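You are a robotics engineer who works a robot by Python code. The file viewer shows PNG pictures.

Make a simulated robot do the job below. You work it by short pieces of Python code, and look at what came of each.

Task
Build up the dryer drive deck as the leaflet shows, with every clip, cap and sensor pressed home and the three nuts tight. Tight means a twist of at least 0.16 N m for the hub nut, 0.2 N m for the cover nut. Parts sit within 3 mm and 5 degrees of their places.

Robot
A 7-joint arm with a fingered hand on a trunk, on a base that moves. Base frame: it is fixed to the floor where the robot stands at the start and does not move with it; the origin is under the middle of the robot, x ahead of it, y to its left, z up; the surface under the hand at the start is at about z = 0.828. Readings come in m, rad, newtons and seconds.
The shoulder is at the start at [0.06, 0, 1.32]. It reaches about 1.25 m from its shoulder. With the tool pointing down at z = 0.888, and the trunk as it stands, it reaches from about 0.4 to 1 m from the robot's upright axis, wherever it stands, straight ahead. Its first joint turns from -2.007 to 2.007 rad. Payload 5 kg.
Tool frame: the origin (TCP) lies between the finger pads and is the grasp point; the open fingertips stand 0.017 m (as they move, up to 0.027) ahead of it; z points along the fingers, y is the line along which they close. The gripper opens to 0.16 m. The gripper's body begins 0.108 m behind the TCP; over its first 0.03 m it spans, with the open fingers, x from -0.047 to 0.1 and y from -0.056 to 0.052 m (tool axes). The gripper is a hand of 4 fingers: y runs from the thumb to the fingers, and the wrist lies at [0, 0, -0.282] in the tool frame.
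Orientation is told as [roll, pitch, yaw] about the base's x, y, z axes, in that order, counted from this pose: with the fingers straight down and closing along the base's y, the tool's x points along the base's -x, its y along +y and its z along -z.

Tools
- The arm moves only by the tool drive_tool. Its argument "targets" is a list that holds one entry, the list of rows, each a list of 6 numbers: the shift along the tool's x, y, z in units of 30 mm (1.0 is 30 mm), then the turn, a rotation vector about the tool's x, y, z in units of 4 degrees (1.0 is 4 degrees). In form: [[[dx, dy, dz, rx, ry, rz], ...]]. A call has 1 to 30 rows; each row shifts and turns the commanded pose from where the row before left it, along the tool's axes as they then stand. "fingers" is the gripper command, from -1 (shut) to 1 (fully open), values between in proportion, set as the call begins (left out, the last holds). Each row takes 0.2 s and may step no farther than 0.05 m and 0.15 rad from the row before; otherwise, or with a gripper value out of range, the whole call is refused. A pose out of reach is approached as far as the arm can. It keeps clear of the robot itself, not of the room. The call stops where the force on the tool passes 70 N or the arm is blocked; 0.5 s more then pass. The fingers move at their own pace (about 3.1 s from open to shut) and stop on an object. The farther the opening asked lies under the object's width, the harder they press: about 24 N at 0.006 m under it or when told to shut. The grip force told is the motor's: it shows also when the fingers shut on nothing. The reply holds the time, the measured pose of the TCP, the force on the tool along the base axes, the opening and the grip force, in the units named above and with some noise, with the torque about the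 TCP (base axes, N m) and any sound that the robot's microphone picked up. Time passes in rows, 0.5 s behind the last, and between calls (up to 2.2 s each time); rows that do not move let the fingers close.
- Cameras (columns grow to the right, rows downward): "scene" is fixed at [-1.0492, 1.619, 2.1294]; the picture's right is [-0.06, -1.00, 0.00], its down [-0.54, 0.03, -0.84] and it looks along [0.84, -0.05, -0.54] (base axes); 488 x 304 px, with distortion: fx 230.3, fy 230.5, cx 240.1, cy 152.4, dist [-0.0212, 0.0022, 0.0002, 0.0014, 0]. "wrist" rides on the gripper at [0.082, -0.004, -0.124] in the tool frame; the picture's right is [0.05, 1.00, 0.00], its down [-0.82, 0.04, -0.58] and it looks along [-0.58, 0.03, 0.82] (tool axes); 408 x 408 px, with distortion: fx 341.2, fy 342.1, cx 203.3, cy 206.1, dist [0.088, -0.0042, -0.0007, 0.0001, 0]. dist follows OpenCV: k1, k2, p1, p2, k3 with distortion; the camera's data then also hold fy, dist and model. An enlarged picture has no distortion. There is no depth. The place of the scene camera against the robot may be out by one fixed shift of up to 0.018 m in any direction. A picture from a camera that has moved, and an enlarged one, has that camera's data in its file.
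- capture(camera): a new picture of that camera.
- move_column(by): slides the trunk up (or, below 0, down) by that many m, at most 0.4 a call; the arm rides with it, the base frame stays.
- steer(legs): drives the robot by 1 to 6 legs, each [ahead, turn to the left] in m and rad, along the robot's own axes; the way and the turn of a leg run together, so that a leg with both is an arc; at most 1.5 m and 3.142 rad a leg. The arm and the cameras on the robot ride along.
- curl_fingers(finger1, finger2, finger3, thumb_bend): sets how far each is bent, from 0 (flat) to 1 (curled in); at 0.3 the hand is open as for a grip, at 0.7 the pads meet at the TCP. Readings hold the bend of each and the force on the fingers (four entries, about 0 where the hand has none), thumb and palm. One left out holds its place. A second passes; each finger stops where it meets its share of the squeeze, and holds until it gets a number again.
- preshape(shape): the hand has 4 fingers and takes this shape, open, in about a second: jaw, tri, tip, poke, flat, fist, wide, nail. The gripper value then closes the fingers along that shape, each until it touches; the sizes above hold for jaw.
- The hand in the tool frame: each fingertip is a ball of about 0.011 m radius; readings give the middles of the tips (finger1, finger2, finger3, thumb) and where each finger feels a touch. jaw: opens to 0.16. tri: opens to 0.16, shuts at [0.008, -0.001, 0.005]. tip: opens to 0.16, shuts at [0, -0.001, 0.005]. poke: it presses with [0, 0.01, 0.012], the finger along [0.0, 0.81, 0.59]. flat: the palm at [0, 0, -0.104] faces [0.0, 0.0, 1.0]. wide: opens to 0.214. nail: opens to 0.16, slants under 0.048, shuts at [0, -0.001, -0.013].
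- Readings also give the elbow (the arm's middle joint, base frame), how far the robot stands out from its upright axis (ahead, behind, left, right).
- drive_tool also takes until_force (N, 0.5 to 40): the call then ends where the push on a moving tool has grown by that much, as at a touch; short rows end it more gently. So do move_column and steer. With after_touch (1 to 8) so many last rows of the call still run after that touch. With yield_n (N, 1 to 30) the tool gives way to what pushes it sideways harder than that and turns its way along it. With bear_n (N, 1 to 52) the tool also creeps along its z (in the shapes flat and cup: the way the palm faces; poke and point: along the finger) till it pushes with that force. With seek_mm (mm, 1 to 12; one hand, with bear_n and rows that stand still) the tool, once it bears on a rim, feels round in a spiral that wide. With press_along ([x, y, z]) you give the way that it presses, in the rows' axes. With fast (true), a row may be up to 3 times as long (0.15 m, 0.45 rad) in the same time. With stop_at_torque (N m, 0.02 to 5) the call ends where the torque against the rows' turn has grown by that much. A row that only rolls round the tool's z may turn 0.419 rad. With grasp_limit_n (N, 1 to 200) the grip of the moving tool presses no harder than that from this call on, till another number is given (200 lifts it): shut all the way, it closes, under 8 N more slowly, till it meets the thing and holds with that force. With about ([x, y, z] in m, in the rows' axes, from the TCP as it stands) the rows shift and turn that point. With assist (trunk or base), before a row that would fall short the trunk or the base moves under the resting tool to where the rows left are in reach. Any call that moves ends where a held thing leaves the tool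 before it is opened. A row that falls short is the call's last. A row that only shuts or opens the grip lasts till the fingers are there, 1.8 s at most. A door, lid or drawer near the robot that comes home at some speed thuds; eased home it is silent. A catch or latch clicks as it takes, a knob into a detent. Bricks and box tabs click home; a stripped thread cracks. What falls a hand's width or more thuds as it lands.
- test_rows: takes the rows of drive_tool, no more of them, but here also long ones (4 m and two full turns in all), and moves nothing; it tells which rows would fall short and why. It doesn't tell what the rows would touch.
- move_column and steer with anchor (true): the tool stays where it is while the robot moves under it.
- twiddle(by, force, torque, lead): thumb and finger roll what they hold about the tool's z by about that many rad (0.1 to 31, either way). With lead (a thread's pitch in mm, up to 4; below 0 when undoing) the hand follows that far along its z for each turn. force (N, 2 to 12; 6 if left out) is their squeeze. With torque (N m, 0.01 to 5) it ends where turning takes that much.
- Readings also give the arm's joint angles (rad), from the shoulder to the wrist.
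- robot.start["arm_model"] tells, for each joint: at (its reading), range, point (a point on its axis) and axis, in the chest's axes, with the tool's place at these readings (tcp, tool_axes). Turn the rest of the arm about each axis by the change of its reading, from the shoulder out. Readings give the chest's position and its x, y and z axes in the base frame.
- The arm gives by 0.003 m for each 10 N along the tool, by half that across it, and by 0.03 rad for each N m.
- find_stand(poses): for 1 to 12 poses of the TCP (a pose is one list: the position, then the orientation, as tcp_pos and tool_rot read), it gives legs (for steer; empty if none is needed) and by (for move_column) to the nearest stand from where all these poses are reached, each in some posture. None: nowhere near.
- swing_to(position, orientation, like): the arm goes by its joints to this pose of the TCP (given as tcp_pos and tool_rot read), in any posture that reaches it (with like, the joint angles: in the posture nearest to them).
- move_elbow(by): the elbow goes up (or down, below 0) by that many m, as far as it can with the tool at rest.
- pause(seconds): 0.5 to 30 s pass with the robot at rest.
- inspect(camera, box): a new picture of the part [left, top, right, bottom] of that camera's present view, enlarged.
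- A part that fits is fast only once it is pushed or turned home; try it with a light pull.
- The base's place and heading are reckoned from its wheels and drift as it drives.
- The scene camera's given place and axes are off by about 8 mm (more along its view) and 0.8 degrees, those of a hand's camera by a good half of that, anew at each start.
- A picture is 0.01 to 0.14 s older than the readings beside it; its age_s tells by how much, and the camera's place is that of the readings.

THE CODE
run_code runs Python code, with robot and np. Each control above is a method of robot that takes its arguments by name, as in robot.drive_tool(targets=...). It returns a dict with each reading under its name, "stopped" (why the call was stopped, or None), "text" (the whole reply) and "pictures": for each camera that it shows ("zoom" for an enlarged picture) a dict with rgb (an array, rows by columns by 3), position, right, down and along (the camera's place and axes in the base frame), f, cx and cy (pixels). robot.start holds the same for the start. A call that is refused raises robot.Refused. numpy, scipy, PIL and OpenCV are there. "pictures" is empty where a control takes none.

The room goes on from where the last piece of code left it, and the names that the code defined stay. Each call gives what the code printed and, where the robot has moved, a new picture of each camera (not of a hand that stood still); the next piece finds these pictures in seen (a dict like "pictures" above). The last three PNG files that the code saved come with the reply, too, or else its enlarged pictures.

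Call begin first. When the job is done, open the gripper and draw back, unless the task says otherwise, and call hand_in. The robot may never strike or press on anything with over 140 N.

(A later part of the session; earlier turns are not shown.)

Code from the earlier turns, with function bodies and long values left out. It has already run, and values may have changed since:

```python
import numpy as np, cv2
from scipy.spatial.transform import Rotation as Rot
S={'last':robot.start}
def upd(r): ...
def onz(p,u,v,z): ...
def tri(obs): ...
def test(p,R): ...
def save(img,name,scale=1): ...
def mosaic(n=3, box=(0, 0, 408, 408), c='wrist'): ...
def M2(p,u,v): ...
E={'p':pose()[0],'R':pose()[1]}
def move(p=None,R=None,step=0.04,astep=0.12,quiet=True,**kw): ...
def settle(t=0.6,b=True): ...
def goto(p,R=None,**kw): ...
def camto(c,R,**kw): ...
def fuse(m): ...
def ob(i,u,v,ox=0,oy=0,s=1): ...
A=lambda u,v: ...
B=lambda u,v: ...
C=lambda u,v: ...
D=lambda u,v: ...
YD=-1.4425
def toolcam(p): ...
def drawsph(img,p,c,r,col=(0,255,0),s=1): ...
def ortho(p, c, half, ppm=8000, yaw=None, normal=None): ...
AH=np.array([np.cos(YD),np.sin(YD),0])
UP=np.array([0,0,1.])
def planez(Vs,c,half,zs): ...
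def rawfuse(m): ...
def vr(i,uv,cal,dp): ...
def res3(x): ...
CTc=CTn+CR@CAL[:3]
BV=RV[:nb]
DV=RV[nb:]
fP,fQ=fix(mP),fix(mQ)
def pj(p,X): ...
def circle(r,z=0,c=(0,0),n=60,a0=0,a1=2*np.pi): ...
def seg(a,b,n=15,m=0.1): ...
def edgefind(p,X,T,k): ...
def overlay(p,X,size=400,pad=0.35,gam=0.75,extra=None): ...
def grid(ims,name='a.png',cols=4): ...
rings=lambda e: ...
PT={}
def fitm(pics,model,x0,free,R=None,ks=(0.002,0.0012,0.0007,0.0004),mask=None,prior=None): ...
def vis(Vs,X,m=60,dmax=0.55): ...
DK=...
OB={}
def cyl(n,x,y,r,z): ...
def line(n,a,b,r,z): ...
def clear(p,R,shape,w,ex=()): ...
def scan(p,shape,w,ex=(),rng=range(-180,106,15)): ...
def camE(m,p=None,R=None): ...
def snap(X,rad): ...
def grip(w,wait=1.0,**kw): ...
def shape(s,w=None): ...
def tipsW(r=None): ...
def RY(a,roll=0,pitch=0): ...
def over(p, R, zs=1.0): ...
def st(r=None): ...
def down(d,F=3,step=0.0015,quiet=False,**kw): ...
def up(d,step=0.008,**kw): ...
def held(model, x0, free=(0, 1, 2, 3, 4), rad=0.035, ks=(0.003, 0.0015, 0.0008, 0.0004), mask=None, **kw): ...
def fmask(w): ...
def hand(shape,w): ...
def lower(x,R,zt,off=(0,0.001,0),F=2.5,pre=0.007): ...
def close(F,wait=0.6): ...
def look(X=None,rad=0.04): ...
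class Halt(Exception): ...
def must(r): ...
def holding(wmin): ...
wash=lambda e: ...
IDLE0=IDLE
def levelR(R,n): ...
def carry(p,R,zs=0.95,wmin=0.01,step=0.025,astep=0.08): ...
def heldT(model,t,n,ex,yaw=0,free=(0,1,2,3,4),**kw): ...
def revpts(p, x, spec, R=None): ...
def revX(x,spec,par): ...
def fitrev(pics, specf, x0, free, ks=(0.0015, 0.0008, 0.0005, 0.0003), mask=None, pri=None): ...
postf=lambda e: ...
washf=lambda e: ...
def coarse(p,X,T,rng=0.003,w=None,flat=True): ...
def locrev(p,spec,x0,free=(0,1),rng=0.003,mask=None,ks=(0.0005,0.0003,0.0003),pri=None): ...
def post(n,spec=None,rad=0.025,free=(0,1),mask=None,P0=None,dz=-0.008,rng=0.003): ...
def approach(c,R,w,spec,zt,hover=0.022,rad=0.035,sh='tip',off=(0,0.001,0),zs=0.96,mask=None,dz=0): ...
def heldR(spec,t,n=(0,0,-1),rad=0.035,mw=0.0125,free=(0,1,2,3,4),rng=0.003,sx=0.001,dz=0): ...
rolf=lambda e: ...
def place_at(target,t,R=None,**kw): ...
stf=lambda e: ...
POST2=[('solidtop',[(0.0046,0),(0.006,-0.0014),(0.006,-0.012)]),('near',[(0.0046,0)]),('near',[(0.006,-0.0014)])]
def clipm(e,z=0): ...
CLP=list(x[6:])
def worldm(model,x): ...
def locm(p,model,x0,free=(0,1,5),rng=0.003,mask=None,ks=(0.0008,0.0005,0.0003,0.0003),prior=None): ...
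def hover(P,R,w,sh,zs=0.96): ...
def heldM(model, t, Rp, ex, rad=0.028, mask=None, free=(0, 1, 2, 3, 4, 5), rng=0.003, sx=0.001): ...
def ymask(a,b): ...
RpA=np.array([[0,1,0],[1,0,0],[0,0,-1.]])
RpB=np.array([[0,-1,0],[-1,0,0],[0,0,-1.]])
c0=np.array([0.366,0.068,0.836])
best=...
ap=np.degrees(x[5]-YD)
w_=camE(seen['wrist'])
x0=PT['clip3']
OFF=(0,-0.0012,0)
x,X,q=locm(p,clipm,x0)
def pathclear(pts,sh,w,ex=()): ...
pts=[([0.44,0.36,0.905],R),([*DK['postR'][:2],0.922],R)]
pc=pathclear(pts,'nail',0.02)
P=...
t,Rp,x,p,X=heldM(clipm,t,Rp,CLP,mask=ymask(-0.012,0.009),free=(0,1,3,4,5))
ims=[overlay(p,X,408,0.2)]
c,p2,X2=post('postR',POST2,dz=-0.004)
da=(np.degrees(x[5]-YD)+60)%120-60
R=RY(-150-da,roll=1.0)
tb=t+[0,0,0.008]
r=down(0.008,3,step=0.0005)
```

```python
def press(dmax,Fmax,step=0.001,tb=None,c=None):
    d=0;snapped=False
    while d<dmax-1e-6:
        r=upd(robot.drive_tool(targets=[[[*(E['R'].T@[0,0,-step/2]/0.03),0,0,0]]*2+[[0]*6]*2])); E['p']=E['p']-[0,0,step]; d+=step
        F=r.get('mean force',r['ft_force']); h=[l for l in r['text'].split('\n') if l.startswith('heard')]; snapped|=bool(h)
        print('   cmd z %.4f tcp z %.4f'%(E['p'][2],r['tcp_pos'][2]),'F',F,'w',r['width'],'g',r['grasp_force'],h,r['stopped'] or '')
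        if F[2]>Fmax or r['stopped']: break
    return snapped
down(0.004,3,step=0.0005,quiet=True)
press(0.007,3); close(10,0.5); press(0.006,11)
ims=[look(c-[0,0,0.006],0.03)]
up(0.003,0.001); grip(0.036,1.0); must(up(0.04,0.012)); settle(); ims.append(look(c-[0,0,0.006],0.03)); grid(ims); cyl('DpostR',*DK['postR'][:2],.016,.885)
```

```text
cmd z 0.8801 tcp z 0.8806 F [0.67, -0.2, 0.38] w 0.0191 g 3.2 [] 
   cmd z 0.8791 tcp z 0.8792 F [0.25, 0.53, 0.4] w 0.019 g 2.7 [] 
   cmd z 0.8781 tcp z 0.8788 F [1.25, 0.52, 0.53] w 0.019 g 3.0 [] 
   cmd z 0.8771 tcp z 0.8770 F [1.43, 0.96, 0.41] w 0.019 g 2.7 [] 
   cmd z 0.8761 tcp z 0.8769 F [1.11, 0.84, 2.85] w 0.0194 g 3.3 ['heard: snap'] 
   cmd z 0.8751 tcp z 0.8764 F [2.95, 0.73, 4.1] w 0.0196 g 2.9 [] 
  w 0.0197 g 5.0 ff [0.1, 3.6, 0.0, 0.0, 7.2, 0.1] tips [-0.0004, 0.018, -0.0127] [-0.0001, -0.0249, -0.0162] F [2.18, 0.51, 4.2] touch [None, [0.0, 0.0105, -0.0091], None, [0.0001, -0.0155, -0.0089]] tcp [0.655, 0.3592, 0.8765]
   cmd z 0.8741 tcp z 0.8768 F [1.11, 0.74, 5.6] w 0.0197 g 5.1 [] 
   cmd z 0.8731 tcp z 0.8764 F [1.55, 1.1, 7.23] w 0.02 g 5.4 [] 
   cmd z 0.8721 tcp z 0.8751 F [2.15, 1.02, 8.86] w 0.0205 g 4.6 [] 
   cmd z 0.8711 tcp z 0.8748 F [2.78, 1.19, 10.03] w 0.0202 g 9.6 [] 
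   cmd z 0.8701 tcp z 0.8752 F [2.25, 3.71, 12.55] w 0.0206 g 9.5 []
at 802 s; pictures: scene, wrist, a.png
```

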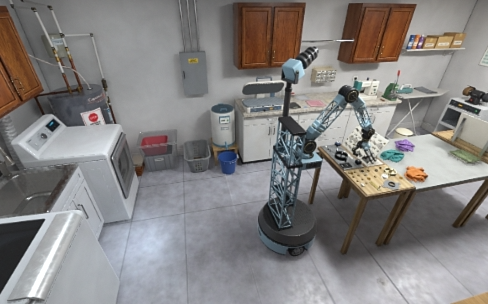

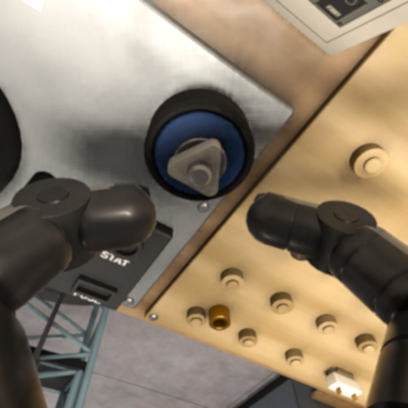

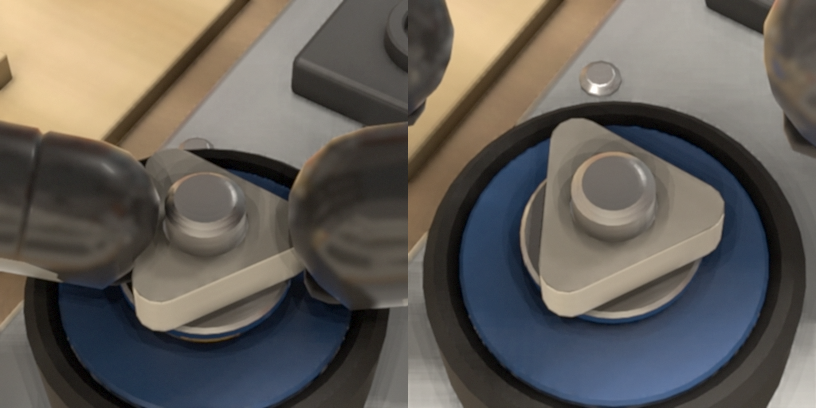

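```python
bushf=lambda e:[('solid',[(e[0]-0.0005,0),(e[0],-0.0005),(e[0],-e[2])]),('ring',[(e[1],0)]),('far',[(e[0]-0.0005,0)])]
x,Xs,q=fitrev(vis(BV,PT['bush'][:3],20),bushf,[*PT['bush'][:3],0,0,0.010,0.007,0.014],[0,1,2,5,6,7]); print(x.round(4),q); BUSH=bushf([0.01,0.007,0.014])
pegf=lambda e:[('solid',[(e[0],e[1]),(e[0],-0.0115)]),('ring',[(e[2],0)])]
for i,(a,b) in enumerate([(.540,.501),(.480,.493),(.422,.486)]):
    x,Xs,q=fitrev(vis(BV,[a,b,.84],20),pegf,[a,b,.8395,0,0,0.009,-0.0028,0.0045],[0,1,2,5,6,7],ks=(0.003,0.0015,0.0008,0.0004)); print(x.round(4),q); OB['peg%d'%i]=[(x[0],x[1],.0095,.837),(x[0],x[1],.0055,.8395)]; PT['peg%d'%i]=x
for n_ in('red1','red2','st1','st2'): OB['peg_'+n_]=[(*PT[n_][:2],.0095,.837),(*PT[n_][:2],.0055,.8395)]
scan([*PT['bush'][:2],.829],'nail',.028,('bush',),range(-250,106,10))
scan([*PT['bush'][:2],.847],'tip',.028,('bush',),range(-250,106,10))
```

```text
[0.5245 0.486  0.8422 0.     0.     0.0099 0.007  0.0134] (0.57, 1658)
[ 0.5396  0.5013  0.839   0.      0.      0.0088 -0.0013  0.0048] (0.41, 1098)
[ 0.4803  0.4934  0.8392  0.      0.      0.0086 -0.0017  0.0048] (0.42, 1237)
[ 0.4211  0.4858  0.8393  0.      0.      0.0085 -0.001   0.0049] (0.44, 1263)
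-250:-6.6 peg_red1/thumb | -240:-5.6 peg_red1/thumb | -230:-2.4 peg_red1/thumb | -220:0.2 peg1/f2 | -210:-4.7 peg2/f1 | -200:-10.7 peg2/f1 | -190:-4.9 peg1/f2 | -180:-4.0 peg0/thumb | -170:-11.3 peg2/f3 | -160:-8.1 peg0/thumb | -150:-9.9 peg0/thumb | -140:-11.0 peg_st1/f3 | -130:-12.0 clipT/f1 | -120:-12.0 clipT/f1 | -110:-12.0 stat/f1 | -100:-12.0 stat/f1 | -90:-12.0 clipT/f3 | -80:-12.0 stat/f3 | -70:-12.0 stat/f3 | -60:-6.0 blk1/f3 | -50:-12.0 block/f1 | -40:-12.0 block/f1 | -30:-12.0 block/f1 | -20:-12.0 block/f1 | -10:-12.0 block/f1 | 0:-12.0 block/f1 | 10:-12.0 block/f3 | 20:-12.0 block/f3 | 30:-12.0 block/f3 | 40:-9.5 peg0/f2 | 50:-9.4 peg0/f2 | 60:-7.0 peg0/f2 | 70:-5.6 peg0/f2 | 80:-2.6 peg0/f2 | 90:-1.4 peg_red1/thumb | 100:-4.9 peg_red1/thumb
-250:-1.2 peg_red1/thumb | -240:-0.6 peg_red1/thumb | -230:1.6 peg_red1/thumb | -220:3.2 peg1/f2 | -210:0.3 peg1/f2 | -200:-1.0 peg1/f2 | -190:-0.7 peg1/f2 | -180:-3.6 peg0/thumb | -170:-6.1 peg0/thumb | -160:-7.8 peg0/thumb | -150:-9.4 peg0/thumb | -140:-9.5 peg0/thumb | -130:-9.0 peg0/thumb | -120:-7.0 clipT/f1 | -110:-12.0 stat/f1 | -100:-12.0 stat/f1 | -90:-7.0 clipT/f3 | -80:-12.0 stat/f3 | -70:-12.0 stat/f3 | -60:0.9 peg_red1/f2 | -50:-7.0 block/f1 | -40:-11.5 Dstat/f1 | -30:-9.2 Dstat/f1 | -20:-7.0 block/f1 | -10:-11.5 Dstat/f3 | 0:-10.5 Dstat/f3 | 10:-7.0 block/f3 | 20:-11.5 Dfuse/f3 | 30:-9.5 peg0/f2 | 40:-9.5 peg0/f2 | 50:-9.4 peg0/f2 | 60:-7.0 peg0/f2 | 70:-5.6 peg0/f2 | 80:-2.6 peg0/f2 | 90:0.8 peg0/f2 | 100:-0.2 peg_red1/thumb
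at 802 s; pictures: none, as the robot has not moved
```

```python
IDLE=IDLE0
scan([*DK['pivot'][:2],.852],'tip',.034,('Dpivot',),range(-250,106,15))
R=RY(-221,roll=1.5); x,p,X,q=approach(PT['bush'][:3],R,0.028,BUSH,0.8465,hover=0.03,rad=0.022,sh='tip',dz=-0.005,zs=0.95)
ims=[overlay(p,X,408,0.2)]
if q[0]<0.5: grid(ims); raise Halt('fit')
r=lower(x,R,0.8445); ims.append(look(x[:3],0.035)); grid(ims)
```

```text
-250:17.9 Dpin/thumb | -235:10.8 Dpin/thumb | -220:3.3 Dpin/thumb | -205:-10.5 housing/f1 | -190:-10.8 Dpin/thumb | -175:-13.3 Dpin/thumb | -160:-7.8 housing/f1 | -145:-11.6 Dshaft/f3 | -130:-4.3 DstudL/f2 | -115:-8.2 housing/f3 | -100:16.4 housing/f3 | -85:-1.7 DpostL/f1 | -70:-12.0 DpostL/f1 | -55:-6.6 DpostL/f3 | -40:-12.0 DpostL/f3 | -25:-2.4 Dpin/f2 | -10:-8.9 Dpin/f2 | 5:-11.4 Dpin/f2 | 20:-5.6 Dpin/f2 | 35:-6.8 DstudL/thumb | 50:-7.7 DstudL/thumb | 65:5.0 DstudL/thumb | 80:17.2 DstudL/thumb | 95:24.5 Dpin/thumb
  off [ 1.13 -0.45  0.  ] (0.78, 130) w 0.0291 q [-0.01, 0.468, -0.3, 2.314, 0.276, 0.4, 1.785]
t 815.8 pos [0.5238, 0.4862, 0.8471] rot [0.027, 0.003, 0.985] F [0.2, 0.4, 0.6] T [-0.03, -0.01, 0.0] w 0.0291 g 0.0 STOP stopped in row 6: the force on the tool changed by as much as was asked; the commanded pose now lies on the row's line, as far along as the tool got
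   > touch: [-, -, -, [-0.0056, -0.0294, 0.0186]]
   > stopped in row 6: the force on the tool changed by as much as was asked; the commanded pose now lies on the row's line, as far along as the tool got
  w 0.0291 g 0.0 ff [0.0, 0.0, 0.0, 0.1, 0.7, 0.0] tips [0.0005, 0.0237, 0.0052] [0.0002, -0.027, 0.0038] F [0.2, 0.4, 0.6] touch [None, None, None, [-0.0056, -0.0294, 0.0186]] tcp [0.5238, 0.4862, 0.8471]
at 816 s; pictures: scene, wrist, a.png
```

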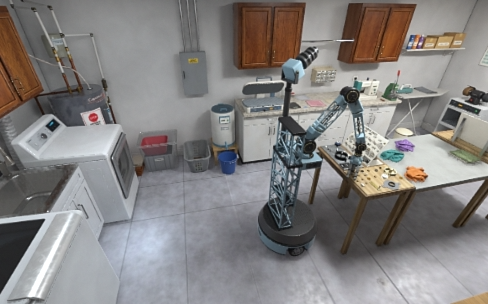

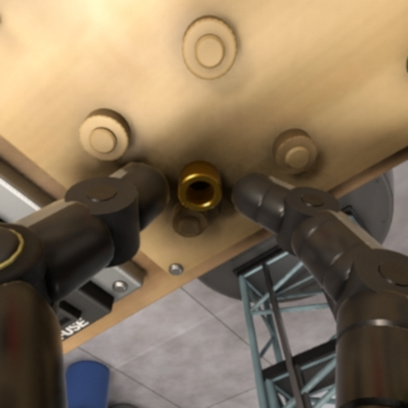

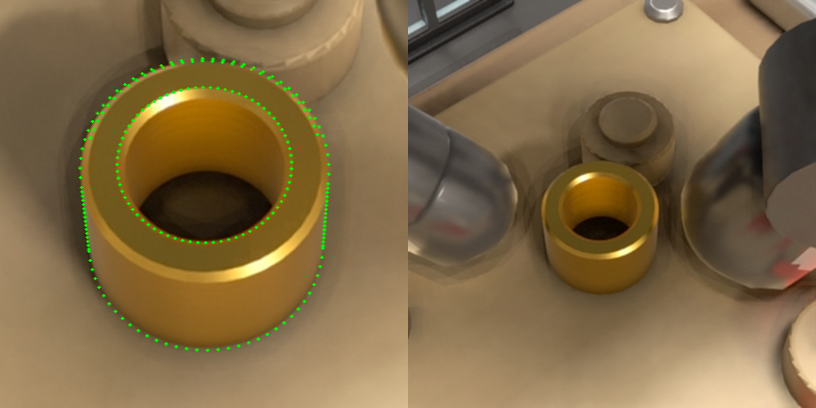

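```python
close(3.5,1.2); holding(0.012); must(up(0.004,0.001)); settle(3,False); st(); holding(0.012)
t,n,x,p,X=heldR(BUSH,[0,-0.001,0.0045],rad=0.022,mw=0.0075,dz=-0.005); ims=[overlay(p,X,408,0.3)]
must(up(0.06,0.01)); holding(0.012); OB.pop('bush')
for P,a in(([0.52,0.47,0.91],-110),([0.52,0.46,0.93],0),([0.8,0.50,0.94],50),([*DK['pivot'][:2],0.93],90)):
    must(move(P,RY(a,roll=1.5),step=0.02,astep=0.1)); holding(0.012)
must(goto(np.array([*DK['pivot'][:2],0.915]))); st(); print(S['last']['joint angles'])
t,n,x,p,X=heldR(BUSH,t,n,rad=0.022,mw=0.0075,dz=-0.005); ims+=[overlay(p,X,408,0.3)]
POST3=[('solidtop',[(0.0046,0),(0.006,-0.0014),(0.006,-0.025)]),('near',[(0.0046,0)]),('near',[(0.006,-0.0014)])]
c,p2,X2=post('pivot',POST3,dz=-0.006); grid(ims+[overlay(p2,X2,408,0.3)])
```

```text
w 0.0153 g 3.7 ff [0.1, 3.2, 0.0, 0.0, 4.3, 0.0] tips [0.0006, 0.0168, 0.0061] [0.0, -0.0217, 0.0037] F [0.47, -0.17, 1.16] touch [None, [-0.0011, 0.0088, 0.0057], None, [-0.0005, -0.0142, 0.0095]] tcp [0.5239, 0.4861, 0.8473]
  w 0.0148 g 3.7 ff [0.0, 3.3, 0.0, 0.0, 3.3, 0.1] tips [0.0006, 0.0168, 0.0061] [0.0, -0.0217, 0.0037] F [-0.04, 0.01, -0.24] touch [None, [-0.0013, 0.008, 0.0055], None, [0.0007, -0.0103, 0.0057]] tcp [0.5251, 0.486, 0.8525]
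  held at [-0.88 -0.88  6.41] normal(tool) [ 0.004  0.017 -1.   ] tilt deg 1.0 (0.87, 101)
  w 0.0145 g 2.8 ff [0.1, 3.2, 0.0, 0.1, 3.2, 0.1] tips [0.0006, 0.0168, 0.0061] [0.0, -0.0217, 0.0037] F [-0.18, -0.32, -0.25] touch [None, [-0.001, 0.0077, 0.0063], None, [0.0009, -0.0106, 0.0062]] tcp [0.9065, 0.5255, 0.9154]
[0.309, 0.744, 1.035, 2.133, -0.89, 0.826, -1.829]
  held at [-1.82 -1.14  8.24] normal(tool) [ 0.004 -0.012 -1.   ] tilt deg 0.7 (0.87, 90)
   pivot off [0.78 0.76 0.  ] (0.94, 94)
at 840 s; pictures: scene, wrist, a.png
```

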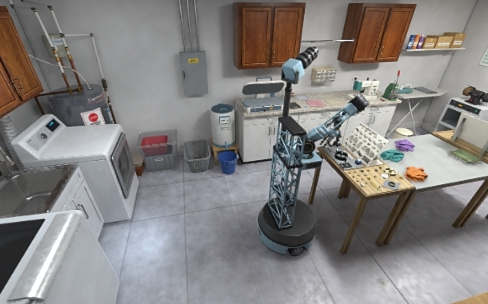

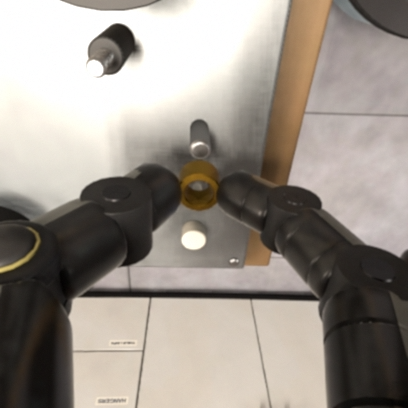

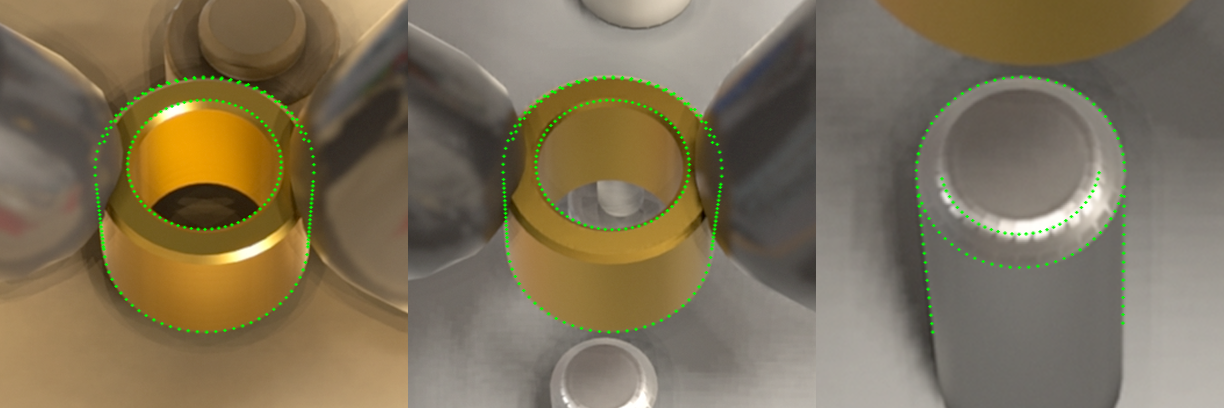

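```python
def slide(t,xe=None,ze=None,sx=0.0006,sz=0.0006):
    d=t-CTc;d/=np.linalg.norm(d);num=0;den=0
    if xe is not None: num+=d[0]*(xe-t[0])/sx**2;den+=d[0]**2/sx**2
    if ze is not None: num+=d[2]*(ze-t[2])/sz**2;den+=d[2]**2/sz**2
    return t+d*num/den
t=slide(t,-0.0002,0.0057); print(t); tb=t+[0,0,0.014]
must(place_at(c+[0,0,0.003],tb,RY(90,roll=0.5),step=0.01)); holding(0.012)
r=down(0.012,3,step=0.0007); st(); print('bottom rel. post top',(E['p']+E['R']@tb-c)*1000); ims=[look(c,0.03)]
if r['stopped']: grid(ims); raise Halt('blocked')
r=down(0.026,3,step=0.0012,quiet=True); st(); print('bottom z',(E['p']+E['R']@tb)[2]); ims.append(look(c-[0,0,0.015],0.03))
grip(0.03,1.0); must(up(0.05,0.012)); settle(); ims.append(look(c-[0,0,0.015],0.03)); grid(ims); cyl('Dpivot',*DK['pivot'][:2],.01,.846)
```

```text
[-0.00019052 -0.00120541  0.0057061 ]
t 845.4 pos [0.9059, 0.5269, 0.8745] rot [0.009, 0.006, 0.124] F [0.3, 0.0, 0.4] T [0.02, 0.01, -0.01] w 0.0145 g 3.5  
   > touch: [-, [-0.0012, 0.0083, 0.0061], -, [0.0011, -0.0103, 0.0059]]
  w 0.0145 g 3.5 ff [0.1, 3.2, 0.0, 0.0, 3.3, 0.0] tips [0.0006, 0.0168, 0.0061] [0.0, -0.0217, 0.0037] F [0.3, 0.0, 0.4] touch [None, [-0.0012, 0.0083, 0.0061], None, [0.0011, -0.0103, 0.0059]] tcp [0.9059, 0.5269, 0.8745]
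bottom rel. post top [ 0.00000000e+00 -2.22044605e-13 -9.00000000e+00]
t 850.1 pos [0.9062, 0.5274, 0.8501] rot [0.009, 0.006, 0.124] F [0.1, 0.5, 1.2] T [0.01, 0.02, -0.04] w 0.0145 g 4.0 STOP stopped in row 21: the force on the tool changed by as much as was asked; the commanded pose now lies on the row's line, as far along as the tool got
   > touch: [-, [-0.0008, 0.008, 0.0056], -, [0.0007, -0.01, 0.0044]]
   > stopped in row 21: the force on the tool changed by as much as was asked; the commanded pose now lies on the row's line, as far along as the tool got
  w 0.0145 g 4.0 ff [0.0, 3.7, 0.1, 0.0, 3.6, 0.0] tips [0.0006, 0.0168, 0.0061] [0.0, -0.0217, 0.0037] F [0.1, 0.5, 1.2] touch [None, [-0.0008, 0.008, 0.0056], None, [0.0007, -0.01, 0.0044]] tcp [0.9062, 0.5274, 0.8501]
bottom z 0.8303841315209748
at 855 s; pictures: scene, wrist, a.png
```

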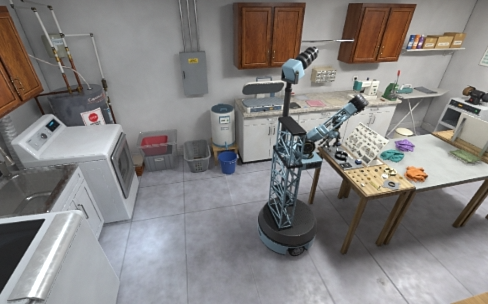

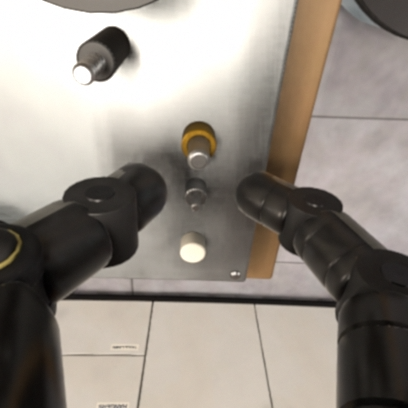

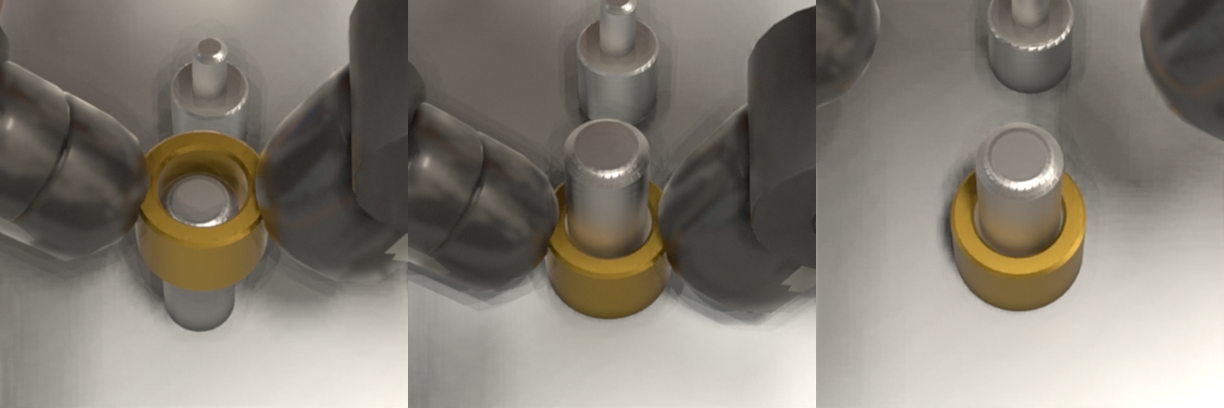

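```python
Ac=np.array([0.345,0.3725,0.835]); av=[]
move([0.8,0.52,0.97],RY(40))
over([0.35,0.42,0.92],RY(0),0.97); av.append(camE(mosaic(2,(60,60,348,348))))
goto([0.35,0.45,0.885],RY(0,pitch=-20)); av.append(camE(mosaic(2,(60,60,348,348))))
goto([0.35,0.37,0.95],RY(0,pitch=30)); av.append(camE(mosaic(2,(60,60,348,348))))
def armm(e):
    L0,L1,hw,rb,rs,ds=e[:6]  # origin: big hole, top face; x toward the post
    return [circle(rb,0,n=40),circle(rs,0,(ds,0),n=30),seg([-L0,-hw,0],[0.068,-hw,0],40,0.02),seg([-L0,hw,0],[0.068,hw,0],40,0.02),seg([-L0,-hw,0],[-L0,hw,0],16)]
x,X,q=fitm(av[2:]+vis(BV,Ac),armm,[0.3835,0.378,0.833,0,0,YD-np.pi/2,0.015,0.097,0.014,0.0065,0.0035,0.035],[0,1,2,5,6,8,9,10,11],ks=(0.002,0.001,0.0005,0.0003)); print(x.round(4),np.degrees(x[5]-YD),q); PT['arm']=x
save(np.vstack([cv2.resize(overlay(v,X,900,0.35)[250:600],None,fx=1.3,fy=1.3) for v in av[1:]]),'a.png')
```

```text
[ 0.3836  0.378   0.833   0.      0.     -2.9677  0.0159  0.097   0.0139
  0.0064  0.0035  0.0349] -87.38807527452916 (0.6, 1300)
at 868 s; pictures: scene, wrist, a.png
```

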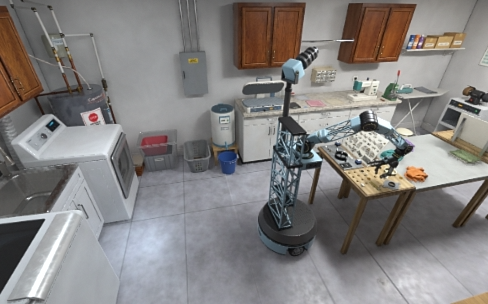

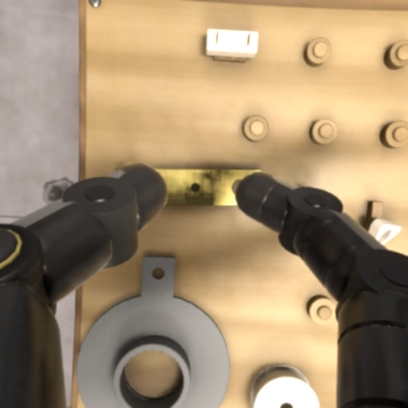

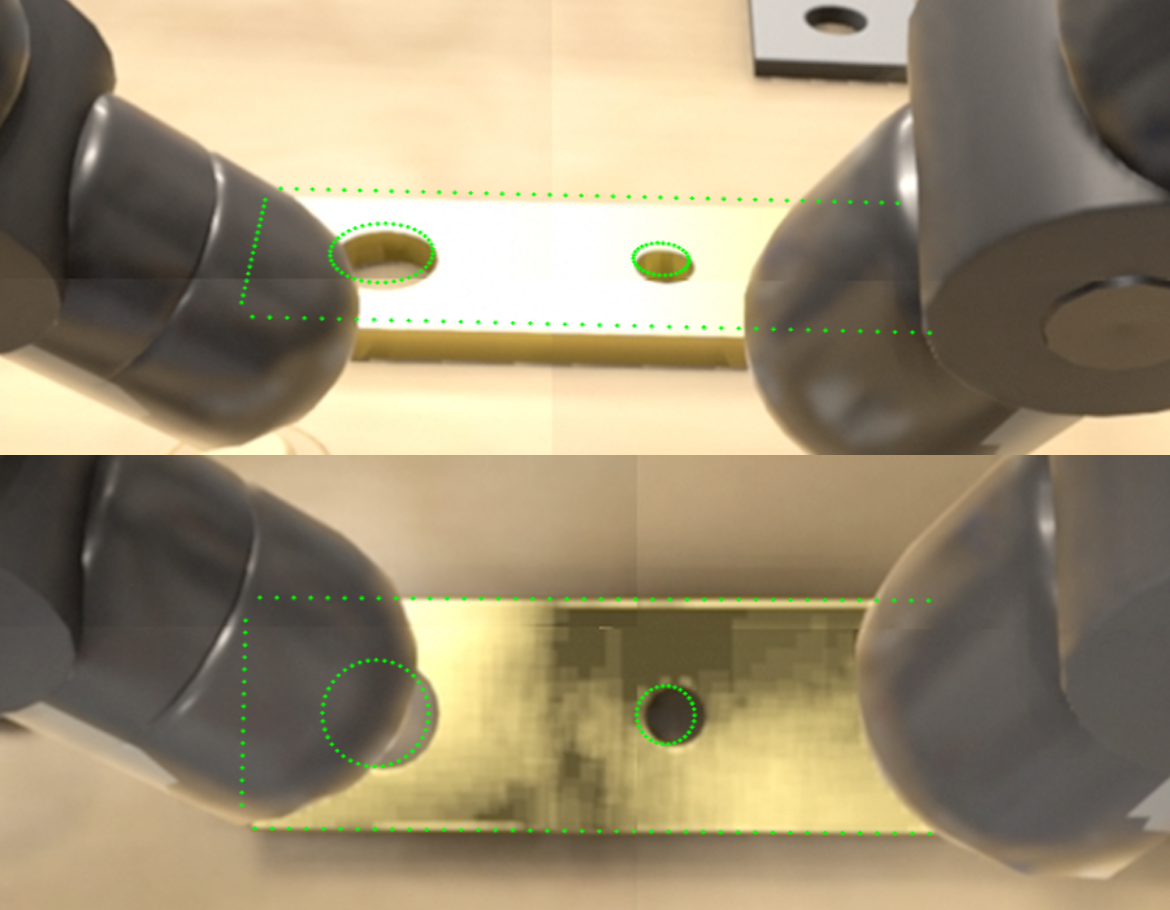

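```python
xa=PT['arm']; ax_=np.array([np.cos(xa[5]),np.sin(xa[5]),0])
grip(0.07,0.5); goto([0.31,0.42,0.93],RY(0)); pa=snap(xa[:3]+ax_*0.082+[0,0,0.018],0.035)
T0=tri([(fP,*M2(fP,1296,1078)),(DV[6],*M2(DV[6],0,0))]) if False else None
axf=lambda e:[('solidtop',[(e[0]-0.001,0),(e[0],-0.001),(e[0],e[1])]),('near',[(e[0]-0.001,0)]),('near',[(e[2],e[1])]),('near',[(e[2],e[3])])]
best=None
for z in(0.866,0.87,0.874,0.878):
    P0=xa[:3]+ax_*0.082; P0[2]=z; Vs=[pa]+vis(BV,P0,40,0.6)
    x,Xs,q=fitrev(Vs,axf,[*P0,0,0,0.005,0.837-z,0.009,0.833-z],[0,1,2,5,6,7,8],ks=(0.002,0.001,0.0005,0.0003))
    if best is None or q[0]*q[1]>best[2][0]*best[2][1]: best=(x,Xs,q,Vs)
x,Xs,q,Vs=best; print(x.round(4),q,len(Vs),(x[:3]-xa[:3])@ax_); PT['axle']=x
grid([overlay(v,X,400,0.2) for v,X in list(zip(Vs,Xs))[:3]])
print(clear(np.array([*x[:2],0.86]),RY(-177.4),'tip',0.024,('arm',)), clear(np.array([*DK['pad'][:2],0.878]),RY(0),'tip',0.024,()))
```

```text
[ 0.3027  0.3639  0.8695  0.      0.      0.0049 -0.0335  0.0086 -0.0368] (0.67, 581) 6 0.08212034721509415
(46.4, 'cover', 'thumb') (13.1, 'Dpin', 'thumb')
at 873 s; pictures: scene, wrist, a.png
```

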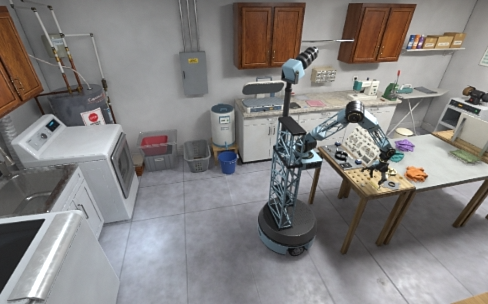

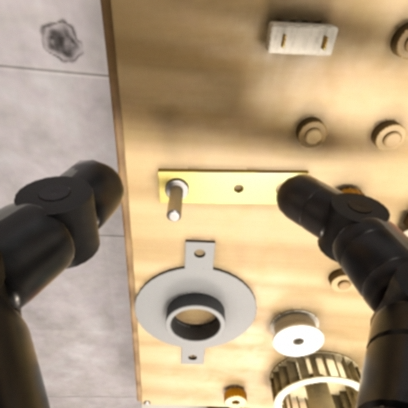

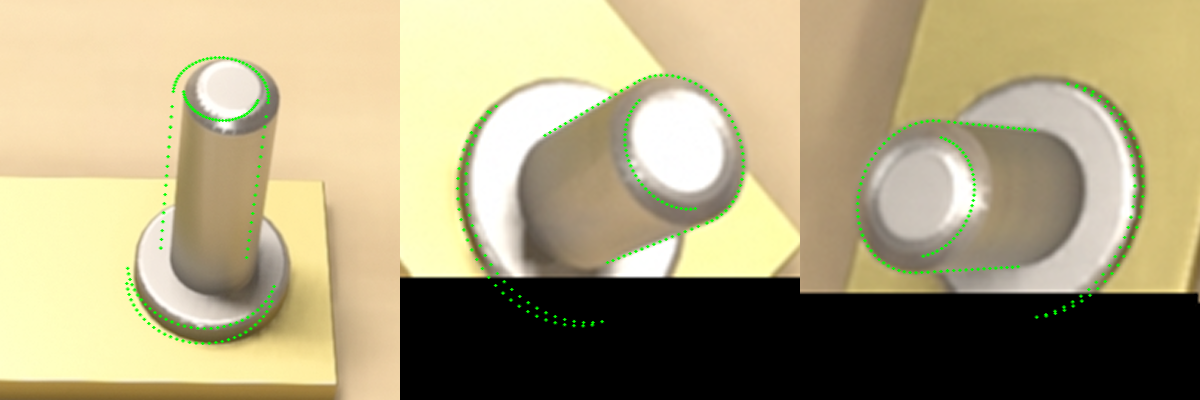

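```python
AXL=[('solidtop',[(0.0038,0),(0.005,-0.0012),(0.005,-0.028)]),('near',[(0.005,-0.0012)]),('ring',[(0.0035,0)])]
c0=np.array([0.3025,0.3639,0.870]); R=RY(-177.4)
x,p,X,q=approach(c0,R,0.026,AXL,0.856,hover=0.04,rad=0.028,dz=-0.012,zs=0.93)
ims=[overlay(p,X,408,0.3)]
if q[0]<0.5: grid(ims); raise Halt('fit')
must(lower(x,R,0.856)); close(20,1.0); holding(0.003)
m0=camE(mosaic(2,(0,60,288,348)))
must(up(0.008,0.001)); r=settle(1.5,False); st(); print(r['ft_torque'])
m1=camE(mosaic(2,(0,60,288,348)))
save(np.hstack([m0['rgb'][::-1,::-1],m1['rgb'][::-1,::-1]]),'b.png'); grid(ims)
```

```text
off [-0.42 -0.19  0.  ] (0.92, 114) w 0.0247 q [0.536, 0.634, -0.07, 1.852, 0.063, 0.658, 0.895]
  w 0.0247 g 0.1 ff [0.0, 0.0, 0.1, 0.1, 0.1, 0.0] tips [0.0005, 0.0233, 0.0056] [0.0001, -0.0257, 0.0043] F [-0.9, 0.1, -0.8] touch None tcp [0.3017, 0.3628, 0.857]
  w 0.0054 g 19.9 ff [0.0, 17.4, 0.1, 0.0, 17.4, 0.1] tips [0.0003, 0.0122, 0.0061] [-0.0003, -0.0151, 0.0043] F [0.11, -0.03, -0.17] touch [None, [0.0003, 0.0048, 0.0058], None, [-0.0003, -0.0053, 0.0032]] tcp [0.3017, 0.3629, 0.8567]
  w 0.0054 g 20.4 ff [0.0, 17.4, 0.0, 0.1, 17.4, 0.0] tips [0.0003, 0.0122, 0.0061] [-0.0003, -0.0151, 0.0043] F [0.17, 0.04, -1.48] touch [None, [-0.0004, 0.0045, 0.0063], None, [0.0, -0.0046, 0.0031]] tcp [0.3023, 0.364, 0.8651]
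[0.0, 0.05, 0.0]
at 895 s; pictures: scene, wrist, b.png, a.png
```

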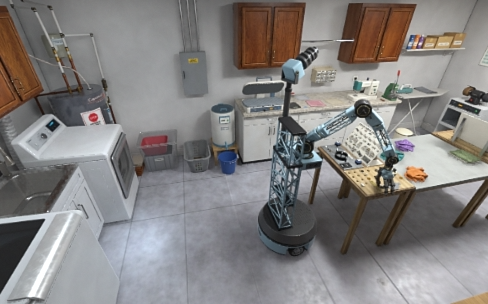

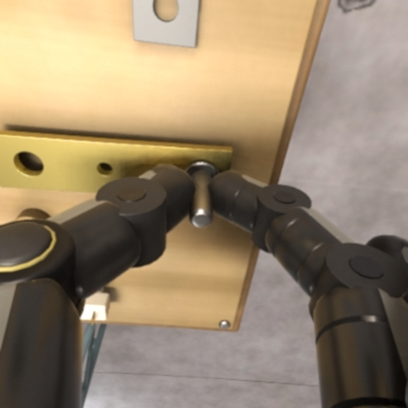

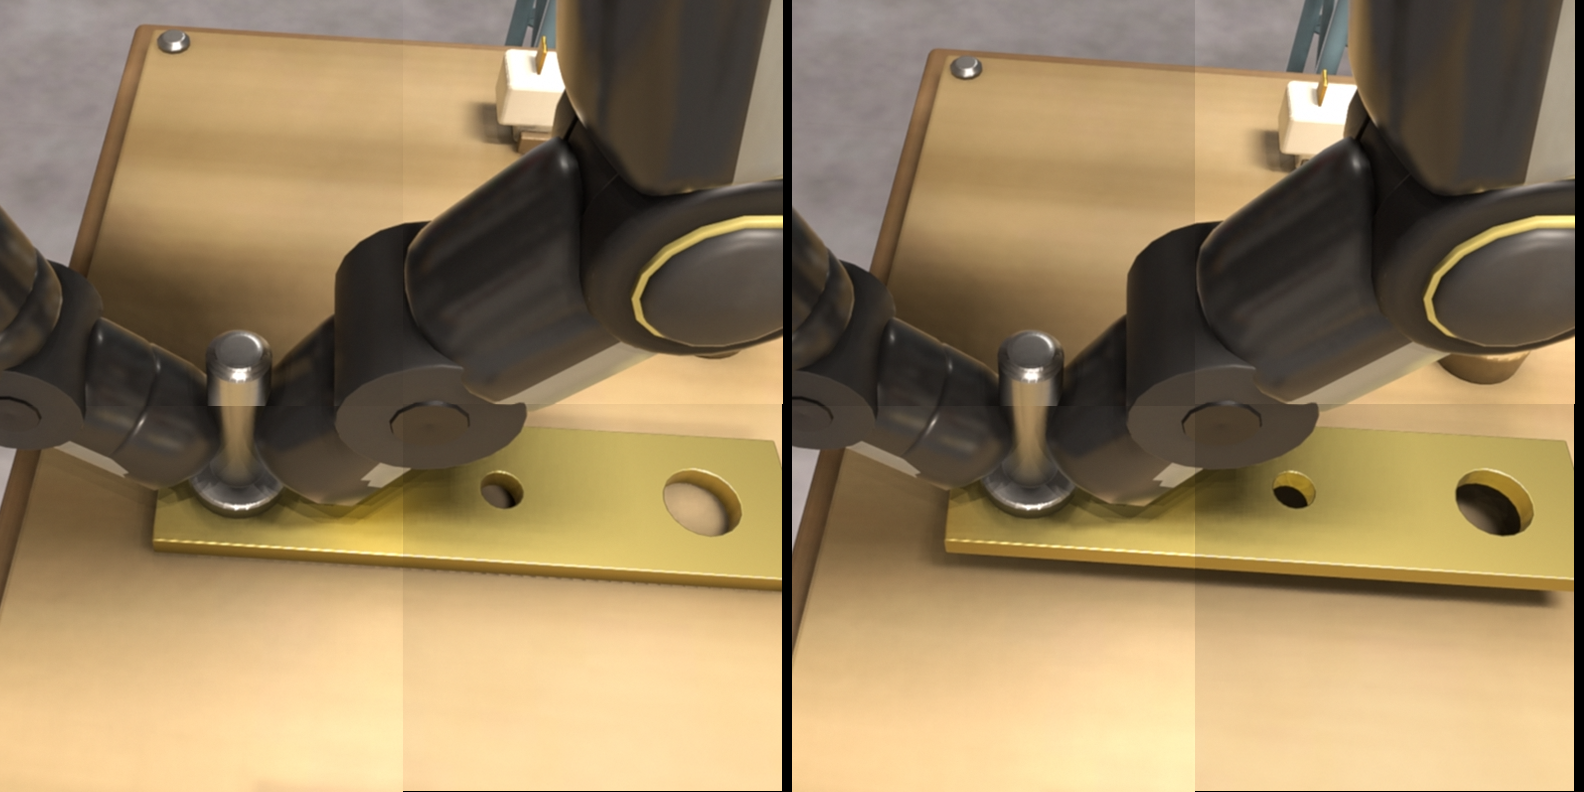

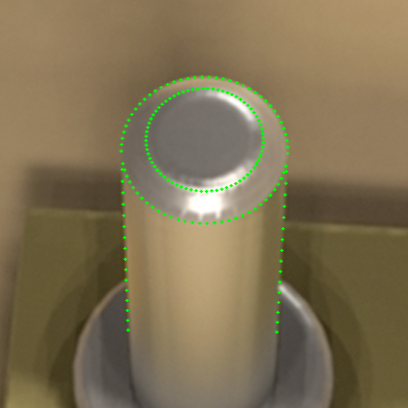

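```python
ARM=[0.016,0.096,0.014,0.0065,0.0035,0.035]
def armm2(e):
    L0,L1,hw,rb,rs,ds=e[:6]
    return [circle(rb,0,n=48),circle(rs,0,(ds,0),n=36),seg([-L0,-hw,0],[0.035,-hw,0],30,0.02),seg([-L0,hw,0],[0.035,hw,0],30,0.02),circle(0.0035,0.037,(0.082,0),24)]
def heldArm(t,Rp,free=(0,1,2,3,4,5)):
    p=camE(mosaic(2,(0,100,240,340)))
    c=E['p']+E['R']@t;M=E['R']@Rp;a=M[:,2];ax=np.cross(UP,a);s_=np.linalg.norm(ax);rv=ax/max(s_,1e-9)*np.arctan2(s_,a[2]);Mz=Rot.from_rotvec(rv).as_matrix().T@M
    x,X,q=locm(p,armm2,[*c,rv[0],rv[1],np.arctan2(Mz[1,0],Mz[0,0]),*ARM],free,0.002,ks=(0.001,0.0006,0.0004,0.0003),prior={2:0.001})
    M=Rot.from_rotvec([x[3],x[4],0]).as_matrix()@Rot.from_rotvec([0,0,x[5]]).as_matrix();t=E['R'].T@(x[:3]-E['p']);Rp=E['R'].T@M
    print('  big hole at',(t*1000).round(2),'axle foot',((t+Rp@[0.082,0,0])*1000).round(2),'normal',Rp[:,2].round(3),'axis',Rp[:,0].round(4),q)
    return t,Rp,x,p,X
t,Rp,x,p,X=heldArm(np.array([0,-0.082,0.023]),RpA); ims=[overlay(p,X,700,0.1)]
must(up(0.09,0.012)); holding(0.003); OB.pop('arm')
for P,a in(([0.40,0.42,0.96],-90),([0.50,0.46,0.96],0),([*DK['pad'][:2],0.96],0)):
    must(move(P,RY(a),step=0.03,astep=0.1)); holding(0.003)
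must(goto(np.array([*DK['pad'][:2],0.935]))); st()
t,Rp,x,p,X=heldArm(t,Rp); ims+=[overlay(p,X,700,0.1)]; grid(ims)
```

```text
big hole at [  0.15 -81.97  23.06] axle foot [-0.34  0.03 22.93] normal [-0.001 -0.002 -1.   ] axis [-0.006   1.     -0.0015] (0.92, 126)
  w 0.0055 g 20.3 ff [0.0, 17.9, 0.0, 0.1, 18.0, 0.0] tips [0.0003, 0.0122, 0.0061] [-0.0003, -0.0151, 0.0043] F [-0.02, 0.51, -1.17] touch [None, [-0.0004, 0.0041, 0.0058], None, [-0.0014, -0.0051, 0.0048]] tcp [0.9883, 0.5376, 0.9369]
  big hole at [  0.14 -82.32  25.01] axle foot [-2.8  -0.38 26.31] normal [ 0.008  0.016 -1.   ] axis [-0.0359  0.9992  0.0159] (0.84, 113)
at 911 s; pictures: scene, wrist, a.png
```

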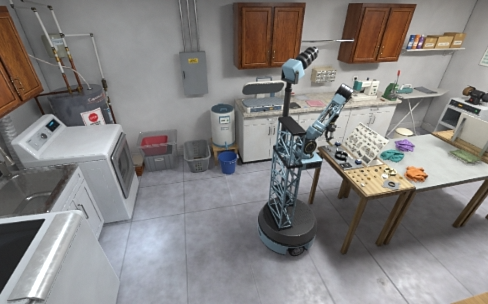

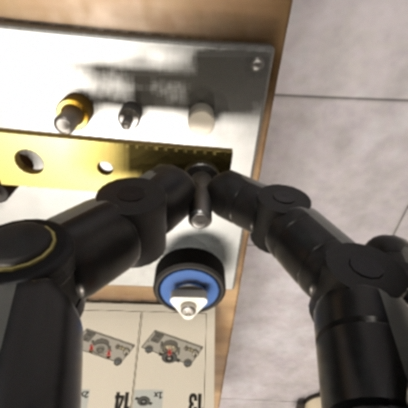

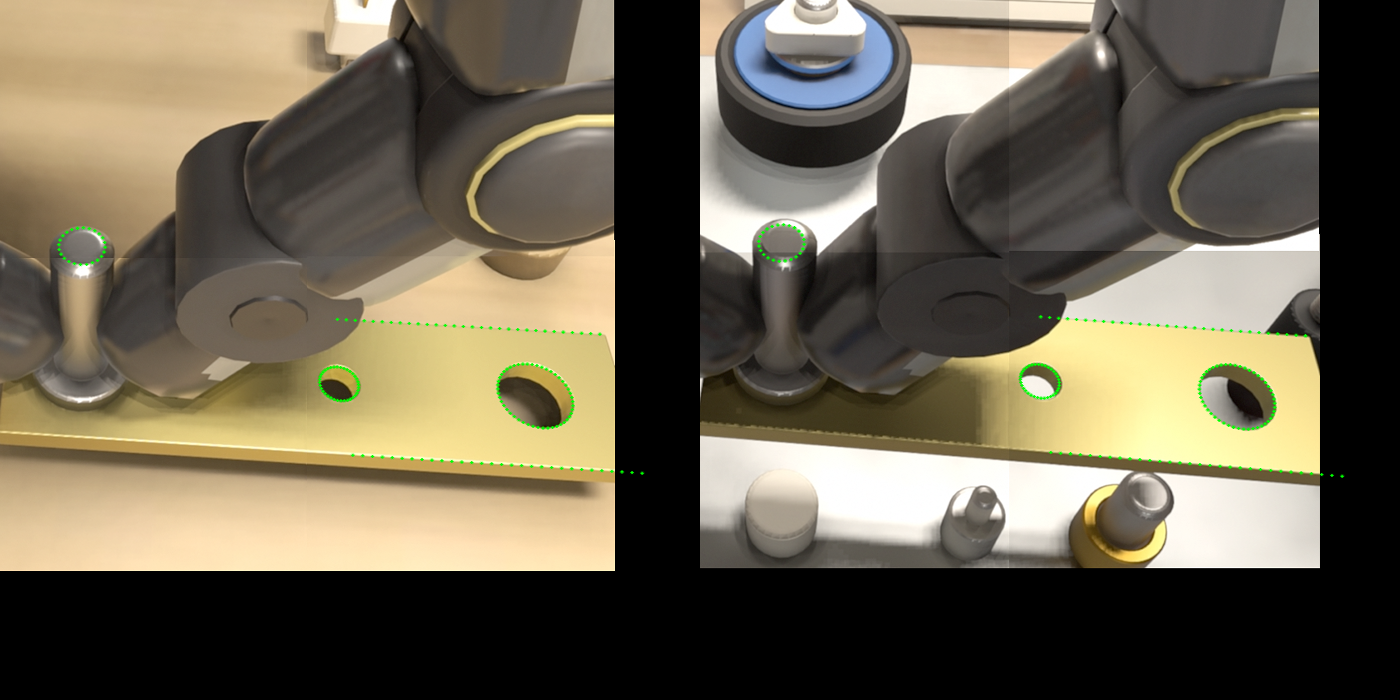

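```python
GA=np.array([0.082,0,0.018])
def armm3(e): return [(P-GA,T) for P,T in armm2(ARM)[:4]]
def heldArm(Rp,tg_=(-0.0003,0.0,0.005)):
    p=camE(mosaic(2,(0,100,240,340)))
    c=E['p']+E['R']@np.array(tg_);M=E['R']@Rp;a=M[:,2];ax=np.cross(UP,a);s_=np.linalg.norm(ax);rv=ax/max(s_,1e-9)*np.arctan2(s_,a[2]);Mz=Rot.from_rotvec(rv).as_matrix().T@M
    x,X,q=fitm([p],armm3,[*c,rv[0],rv[1],np.arctan2(Mz[1,0],Mz[0,0]),0],(0,1,2,3,4,5),ks=(0.002,0.001,0.0006,0.0004,0.0003),prior={0:0.0002,1:0.0002,2:0.0003})
    M=Rot.from_rotvec([x[3],x[4],0]).as_matrix()@Rot.from_rotvec([0,0,x[5]]).as_matrix();Rp=E['R'].T@M;t=E['R'].T@(x[:3]-E['p'])-Rp@GA
    print('  big hole at',(t*1000).round(2),'axle foot',((t+Rp@[0.082,0,0])*1000).round(2),'normal',Rp[:,2].round(3),'axis',Rp[:,0].round(4),q)
    return t,Rp,x,p,X
Rp0=RpA@Rot.from_rotvec([0,0,0]).as_matrix()
t,Rp,x,p,X=heldArm(Rp0); ims=[overlay(p,X,408,0.1)]
goto(E['p']+AH*0.012)
POST4=[('solidtop',[(0.0046,0),(0.006,-0.0014),(0.006,-0.015)]),('near',[(0.0046,0)]),('near',[(0.006,-0.0014)])]
c,p2,X2=post('pivot',POST4,dz=-0.004); ims.append(overlay(p2,X2,408,0.3))
PIN=[('solidtop',[(0.002,0),(0.003,-0.001),(0.003,-0.009)]),('ring',[(0.002,0)]),('near',[(0.007,-0.0105)])]
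c2,p3,X3=post('pin',PIN,dz=-0.004,rad=0.015); ims.append(overlay(p3,X3,408,0.3)); grid(ims)
print(np.linalg.norm((c2-c)[:2]),np.degrees(np.arctan2(*(c2-c)[1::-1])-YD))
```

```text
big hole at [  0.84 -81.78  23.69] axle foot [-0.43  0.2  22.79] normal [-0.006 -0.011 -1.   ] axis [-0.0155  0.9998 -0.011 ] (0.73, 100)
   pivot off [0.11 0.7  0.  ] (0.88, 81)
   pin off [-0.16 -0.38  0.  ] (0.95, 132)
0.03455143718210382 89.15475026066899
at 913 s; pictures: scene, wrist, a.png
```

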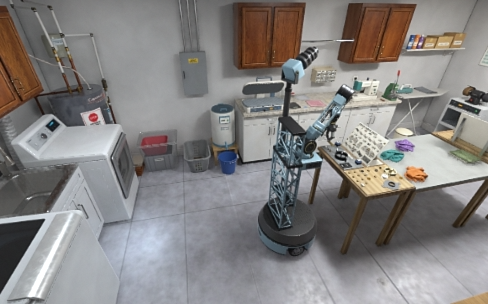

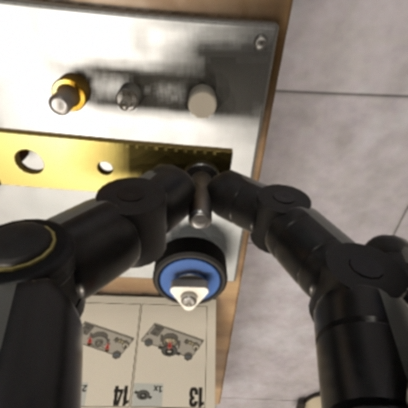

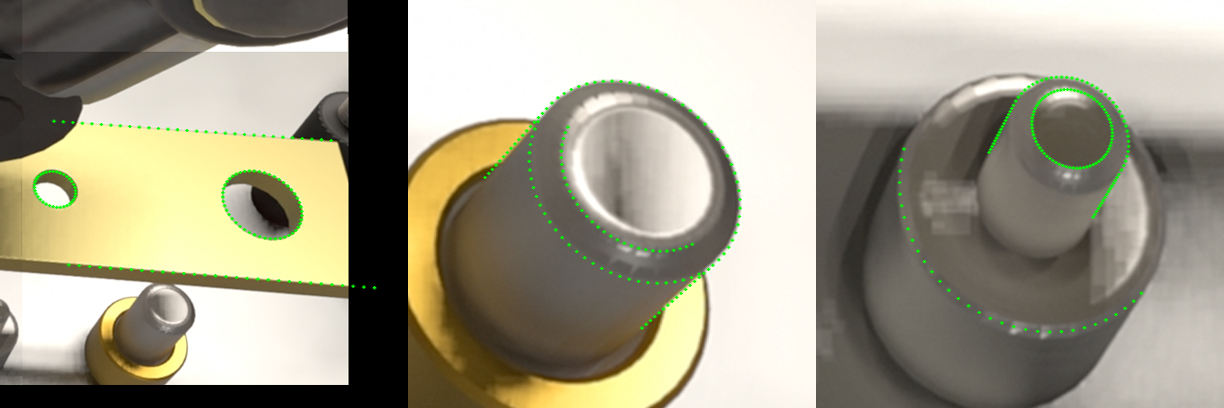

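```python
Rtar=Rot.from_euler('z',YD+np.radians(89.7)).as_matrix(); R=Rtar@Rp.T
tb=t-Rp[:,2]*0.005; cc_=c+AH*0.0002
must(place_at(cc_+[0,0,0.003],tb,R,step=0.012)); ims=[look((c+c2)/2,0.035)]
r=down(0.0095,3,step=0.0006); st(); print('bottom rel. pivot top',(E['p']+E['R']@tb-c)*1000); ims.append(look((c+c2)/2,0.035)); grid(ims)
```

```text
t 918.1 pos [0.9888, 0.5365, 0.8856] rot [-0.014, -0.005, -1.426] F [-0.1, 0.2, -2.3] T [-0.01, -0.01, 0.01] w 0.0055 g 19.9  
   > touch: [-, [-0.0012, 0.0051, 0.0056], -, [-0.0008, -0.0051, 0.004]]
  w 0.0055 g 19.9 ff [0.1, 17.9, 0.0, 0.1, 18.0, 0.0] tips [0.0003, 0.0122, 0.0061] [-0.0003, -0.0151, 0.0043] F [-0.1, 0.2, -2.3] touch [None, [-0.0012, 0.0051, 0.0056], None, [-0.0008, -0.0051, 0.004]] tcp [0.9888, 0.5365, 0.8856]
bottom rel. pivot top [ 0.02558893 -0.19835626 -6.5       ]
at 918 s; pictures: scene, wrist, a.png
```

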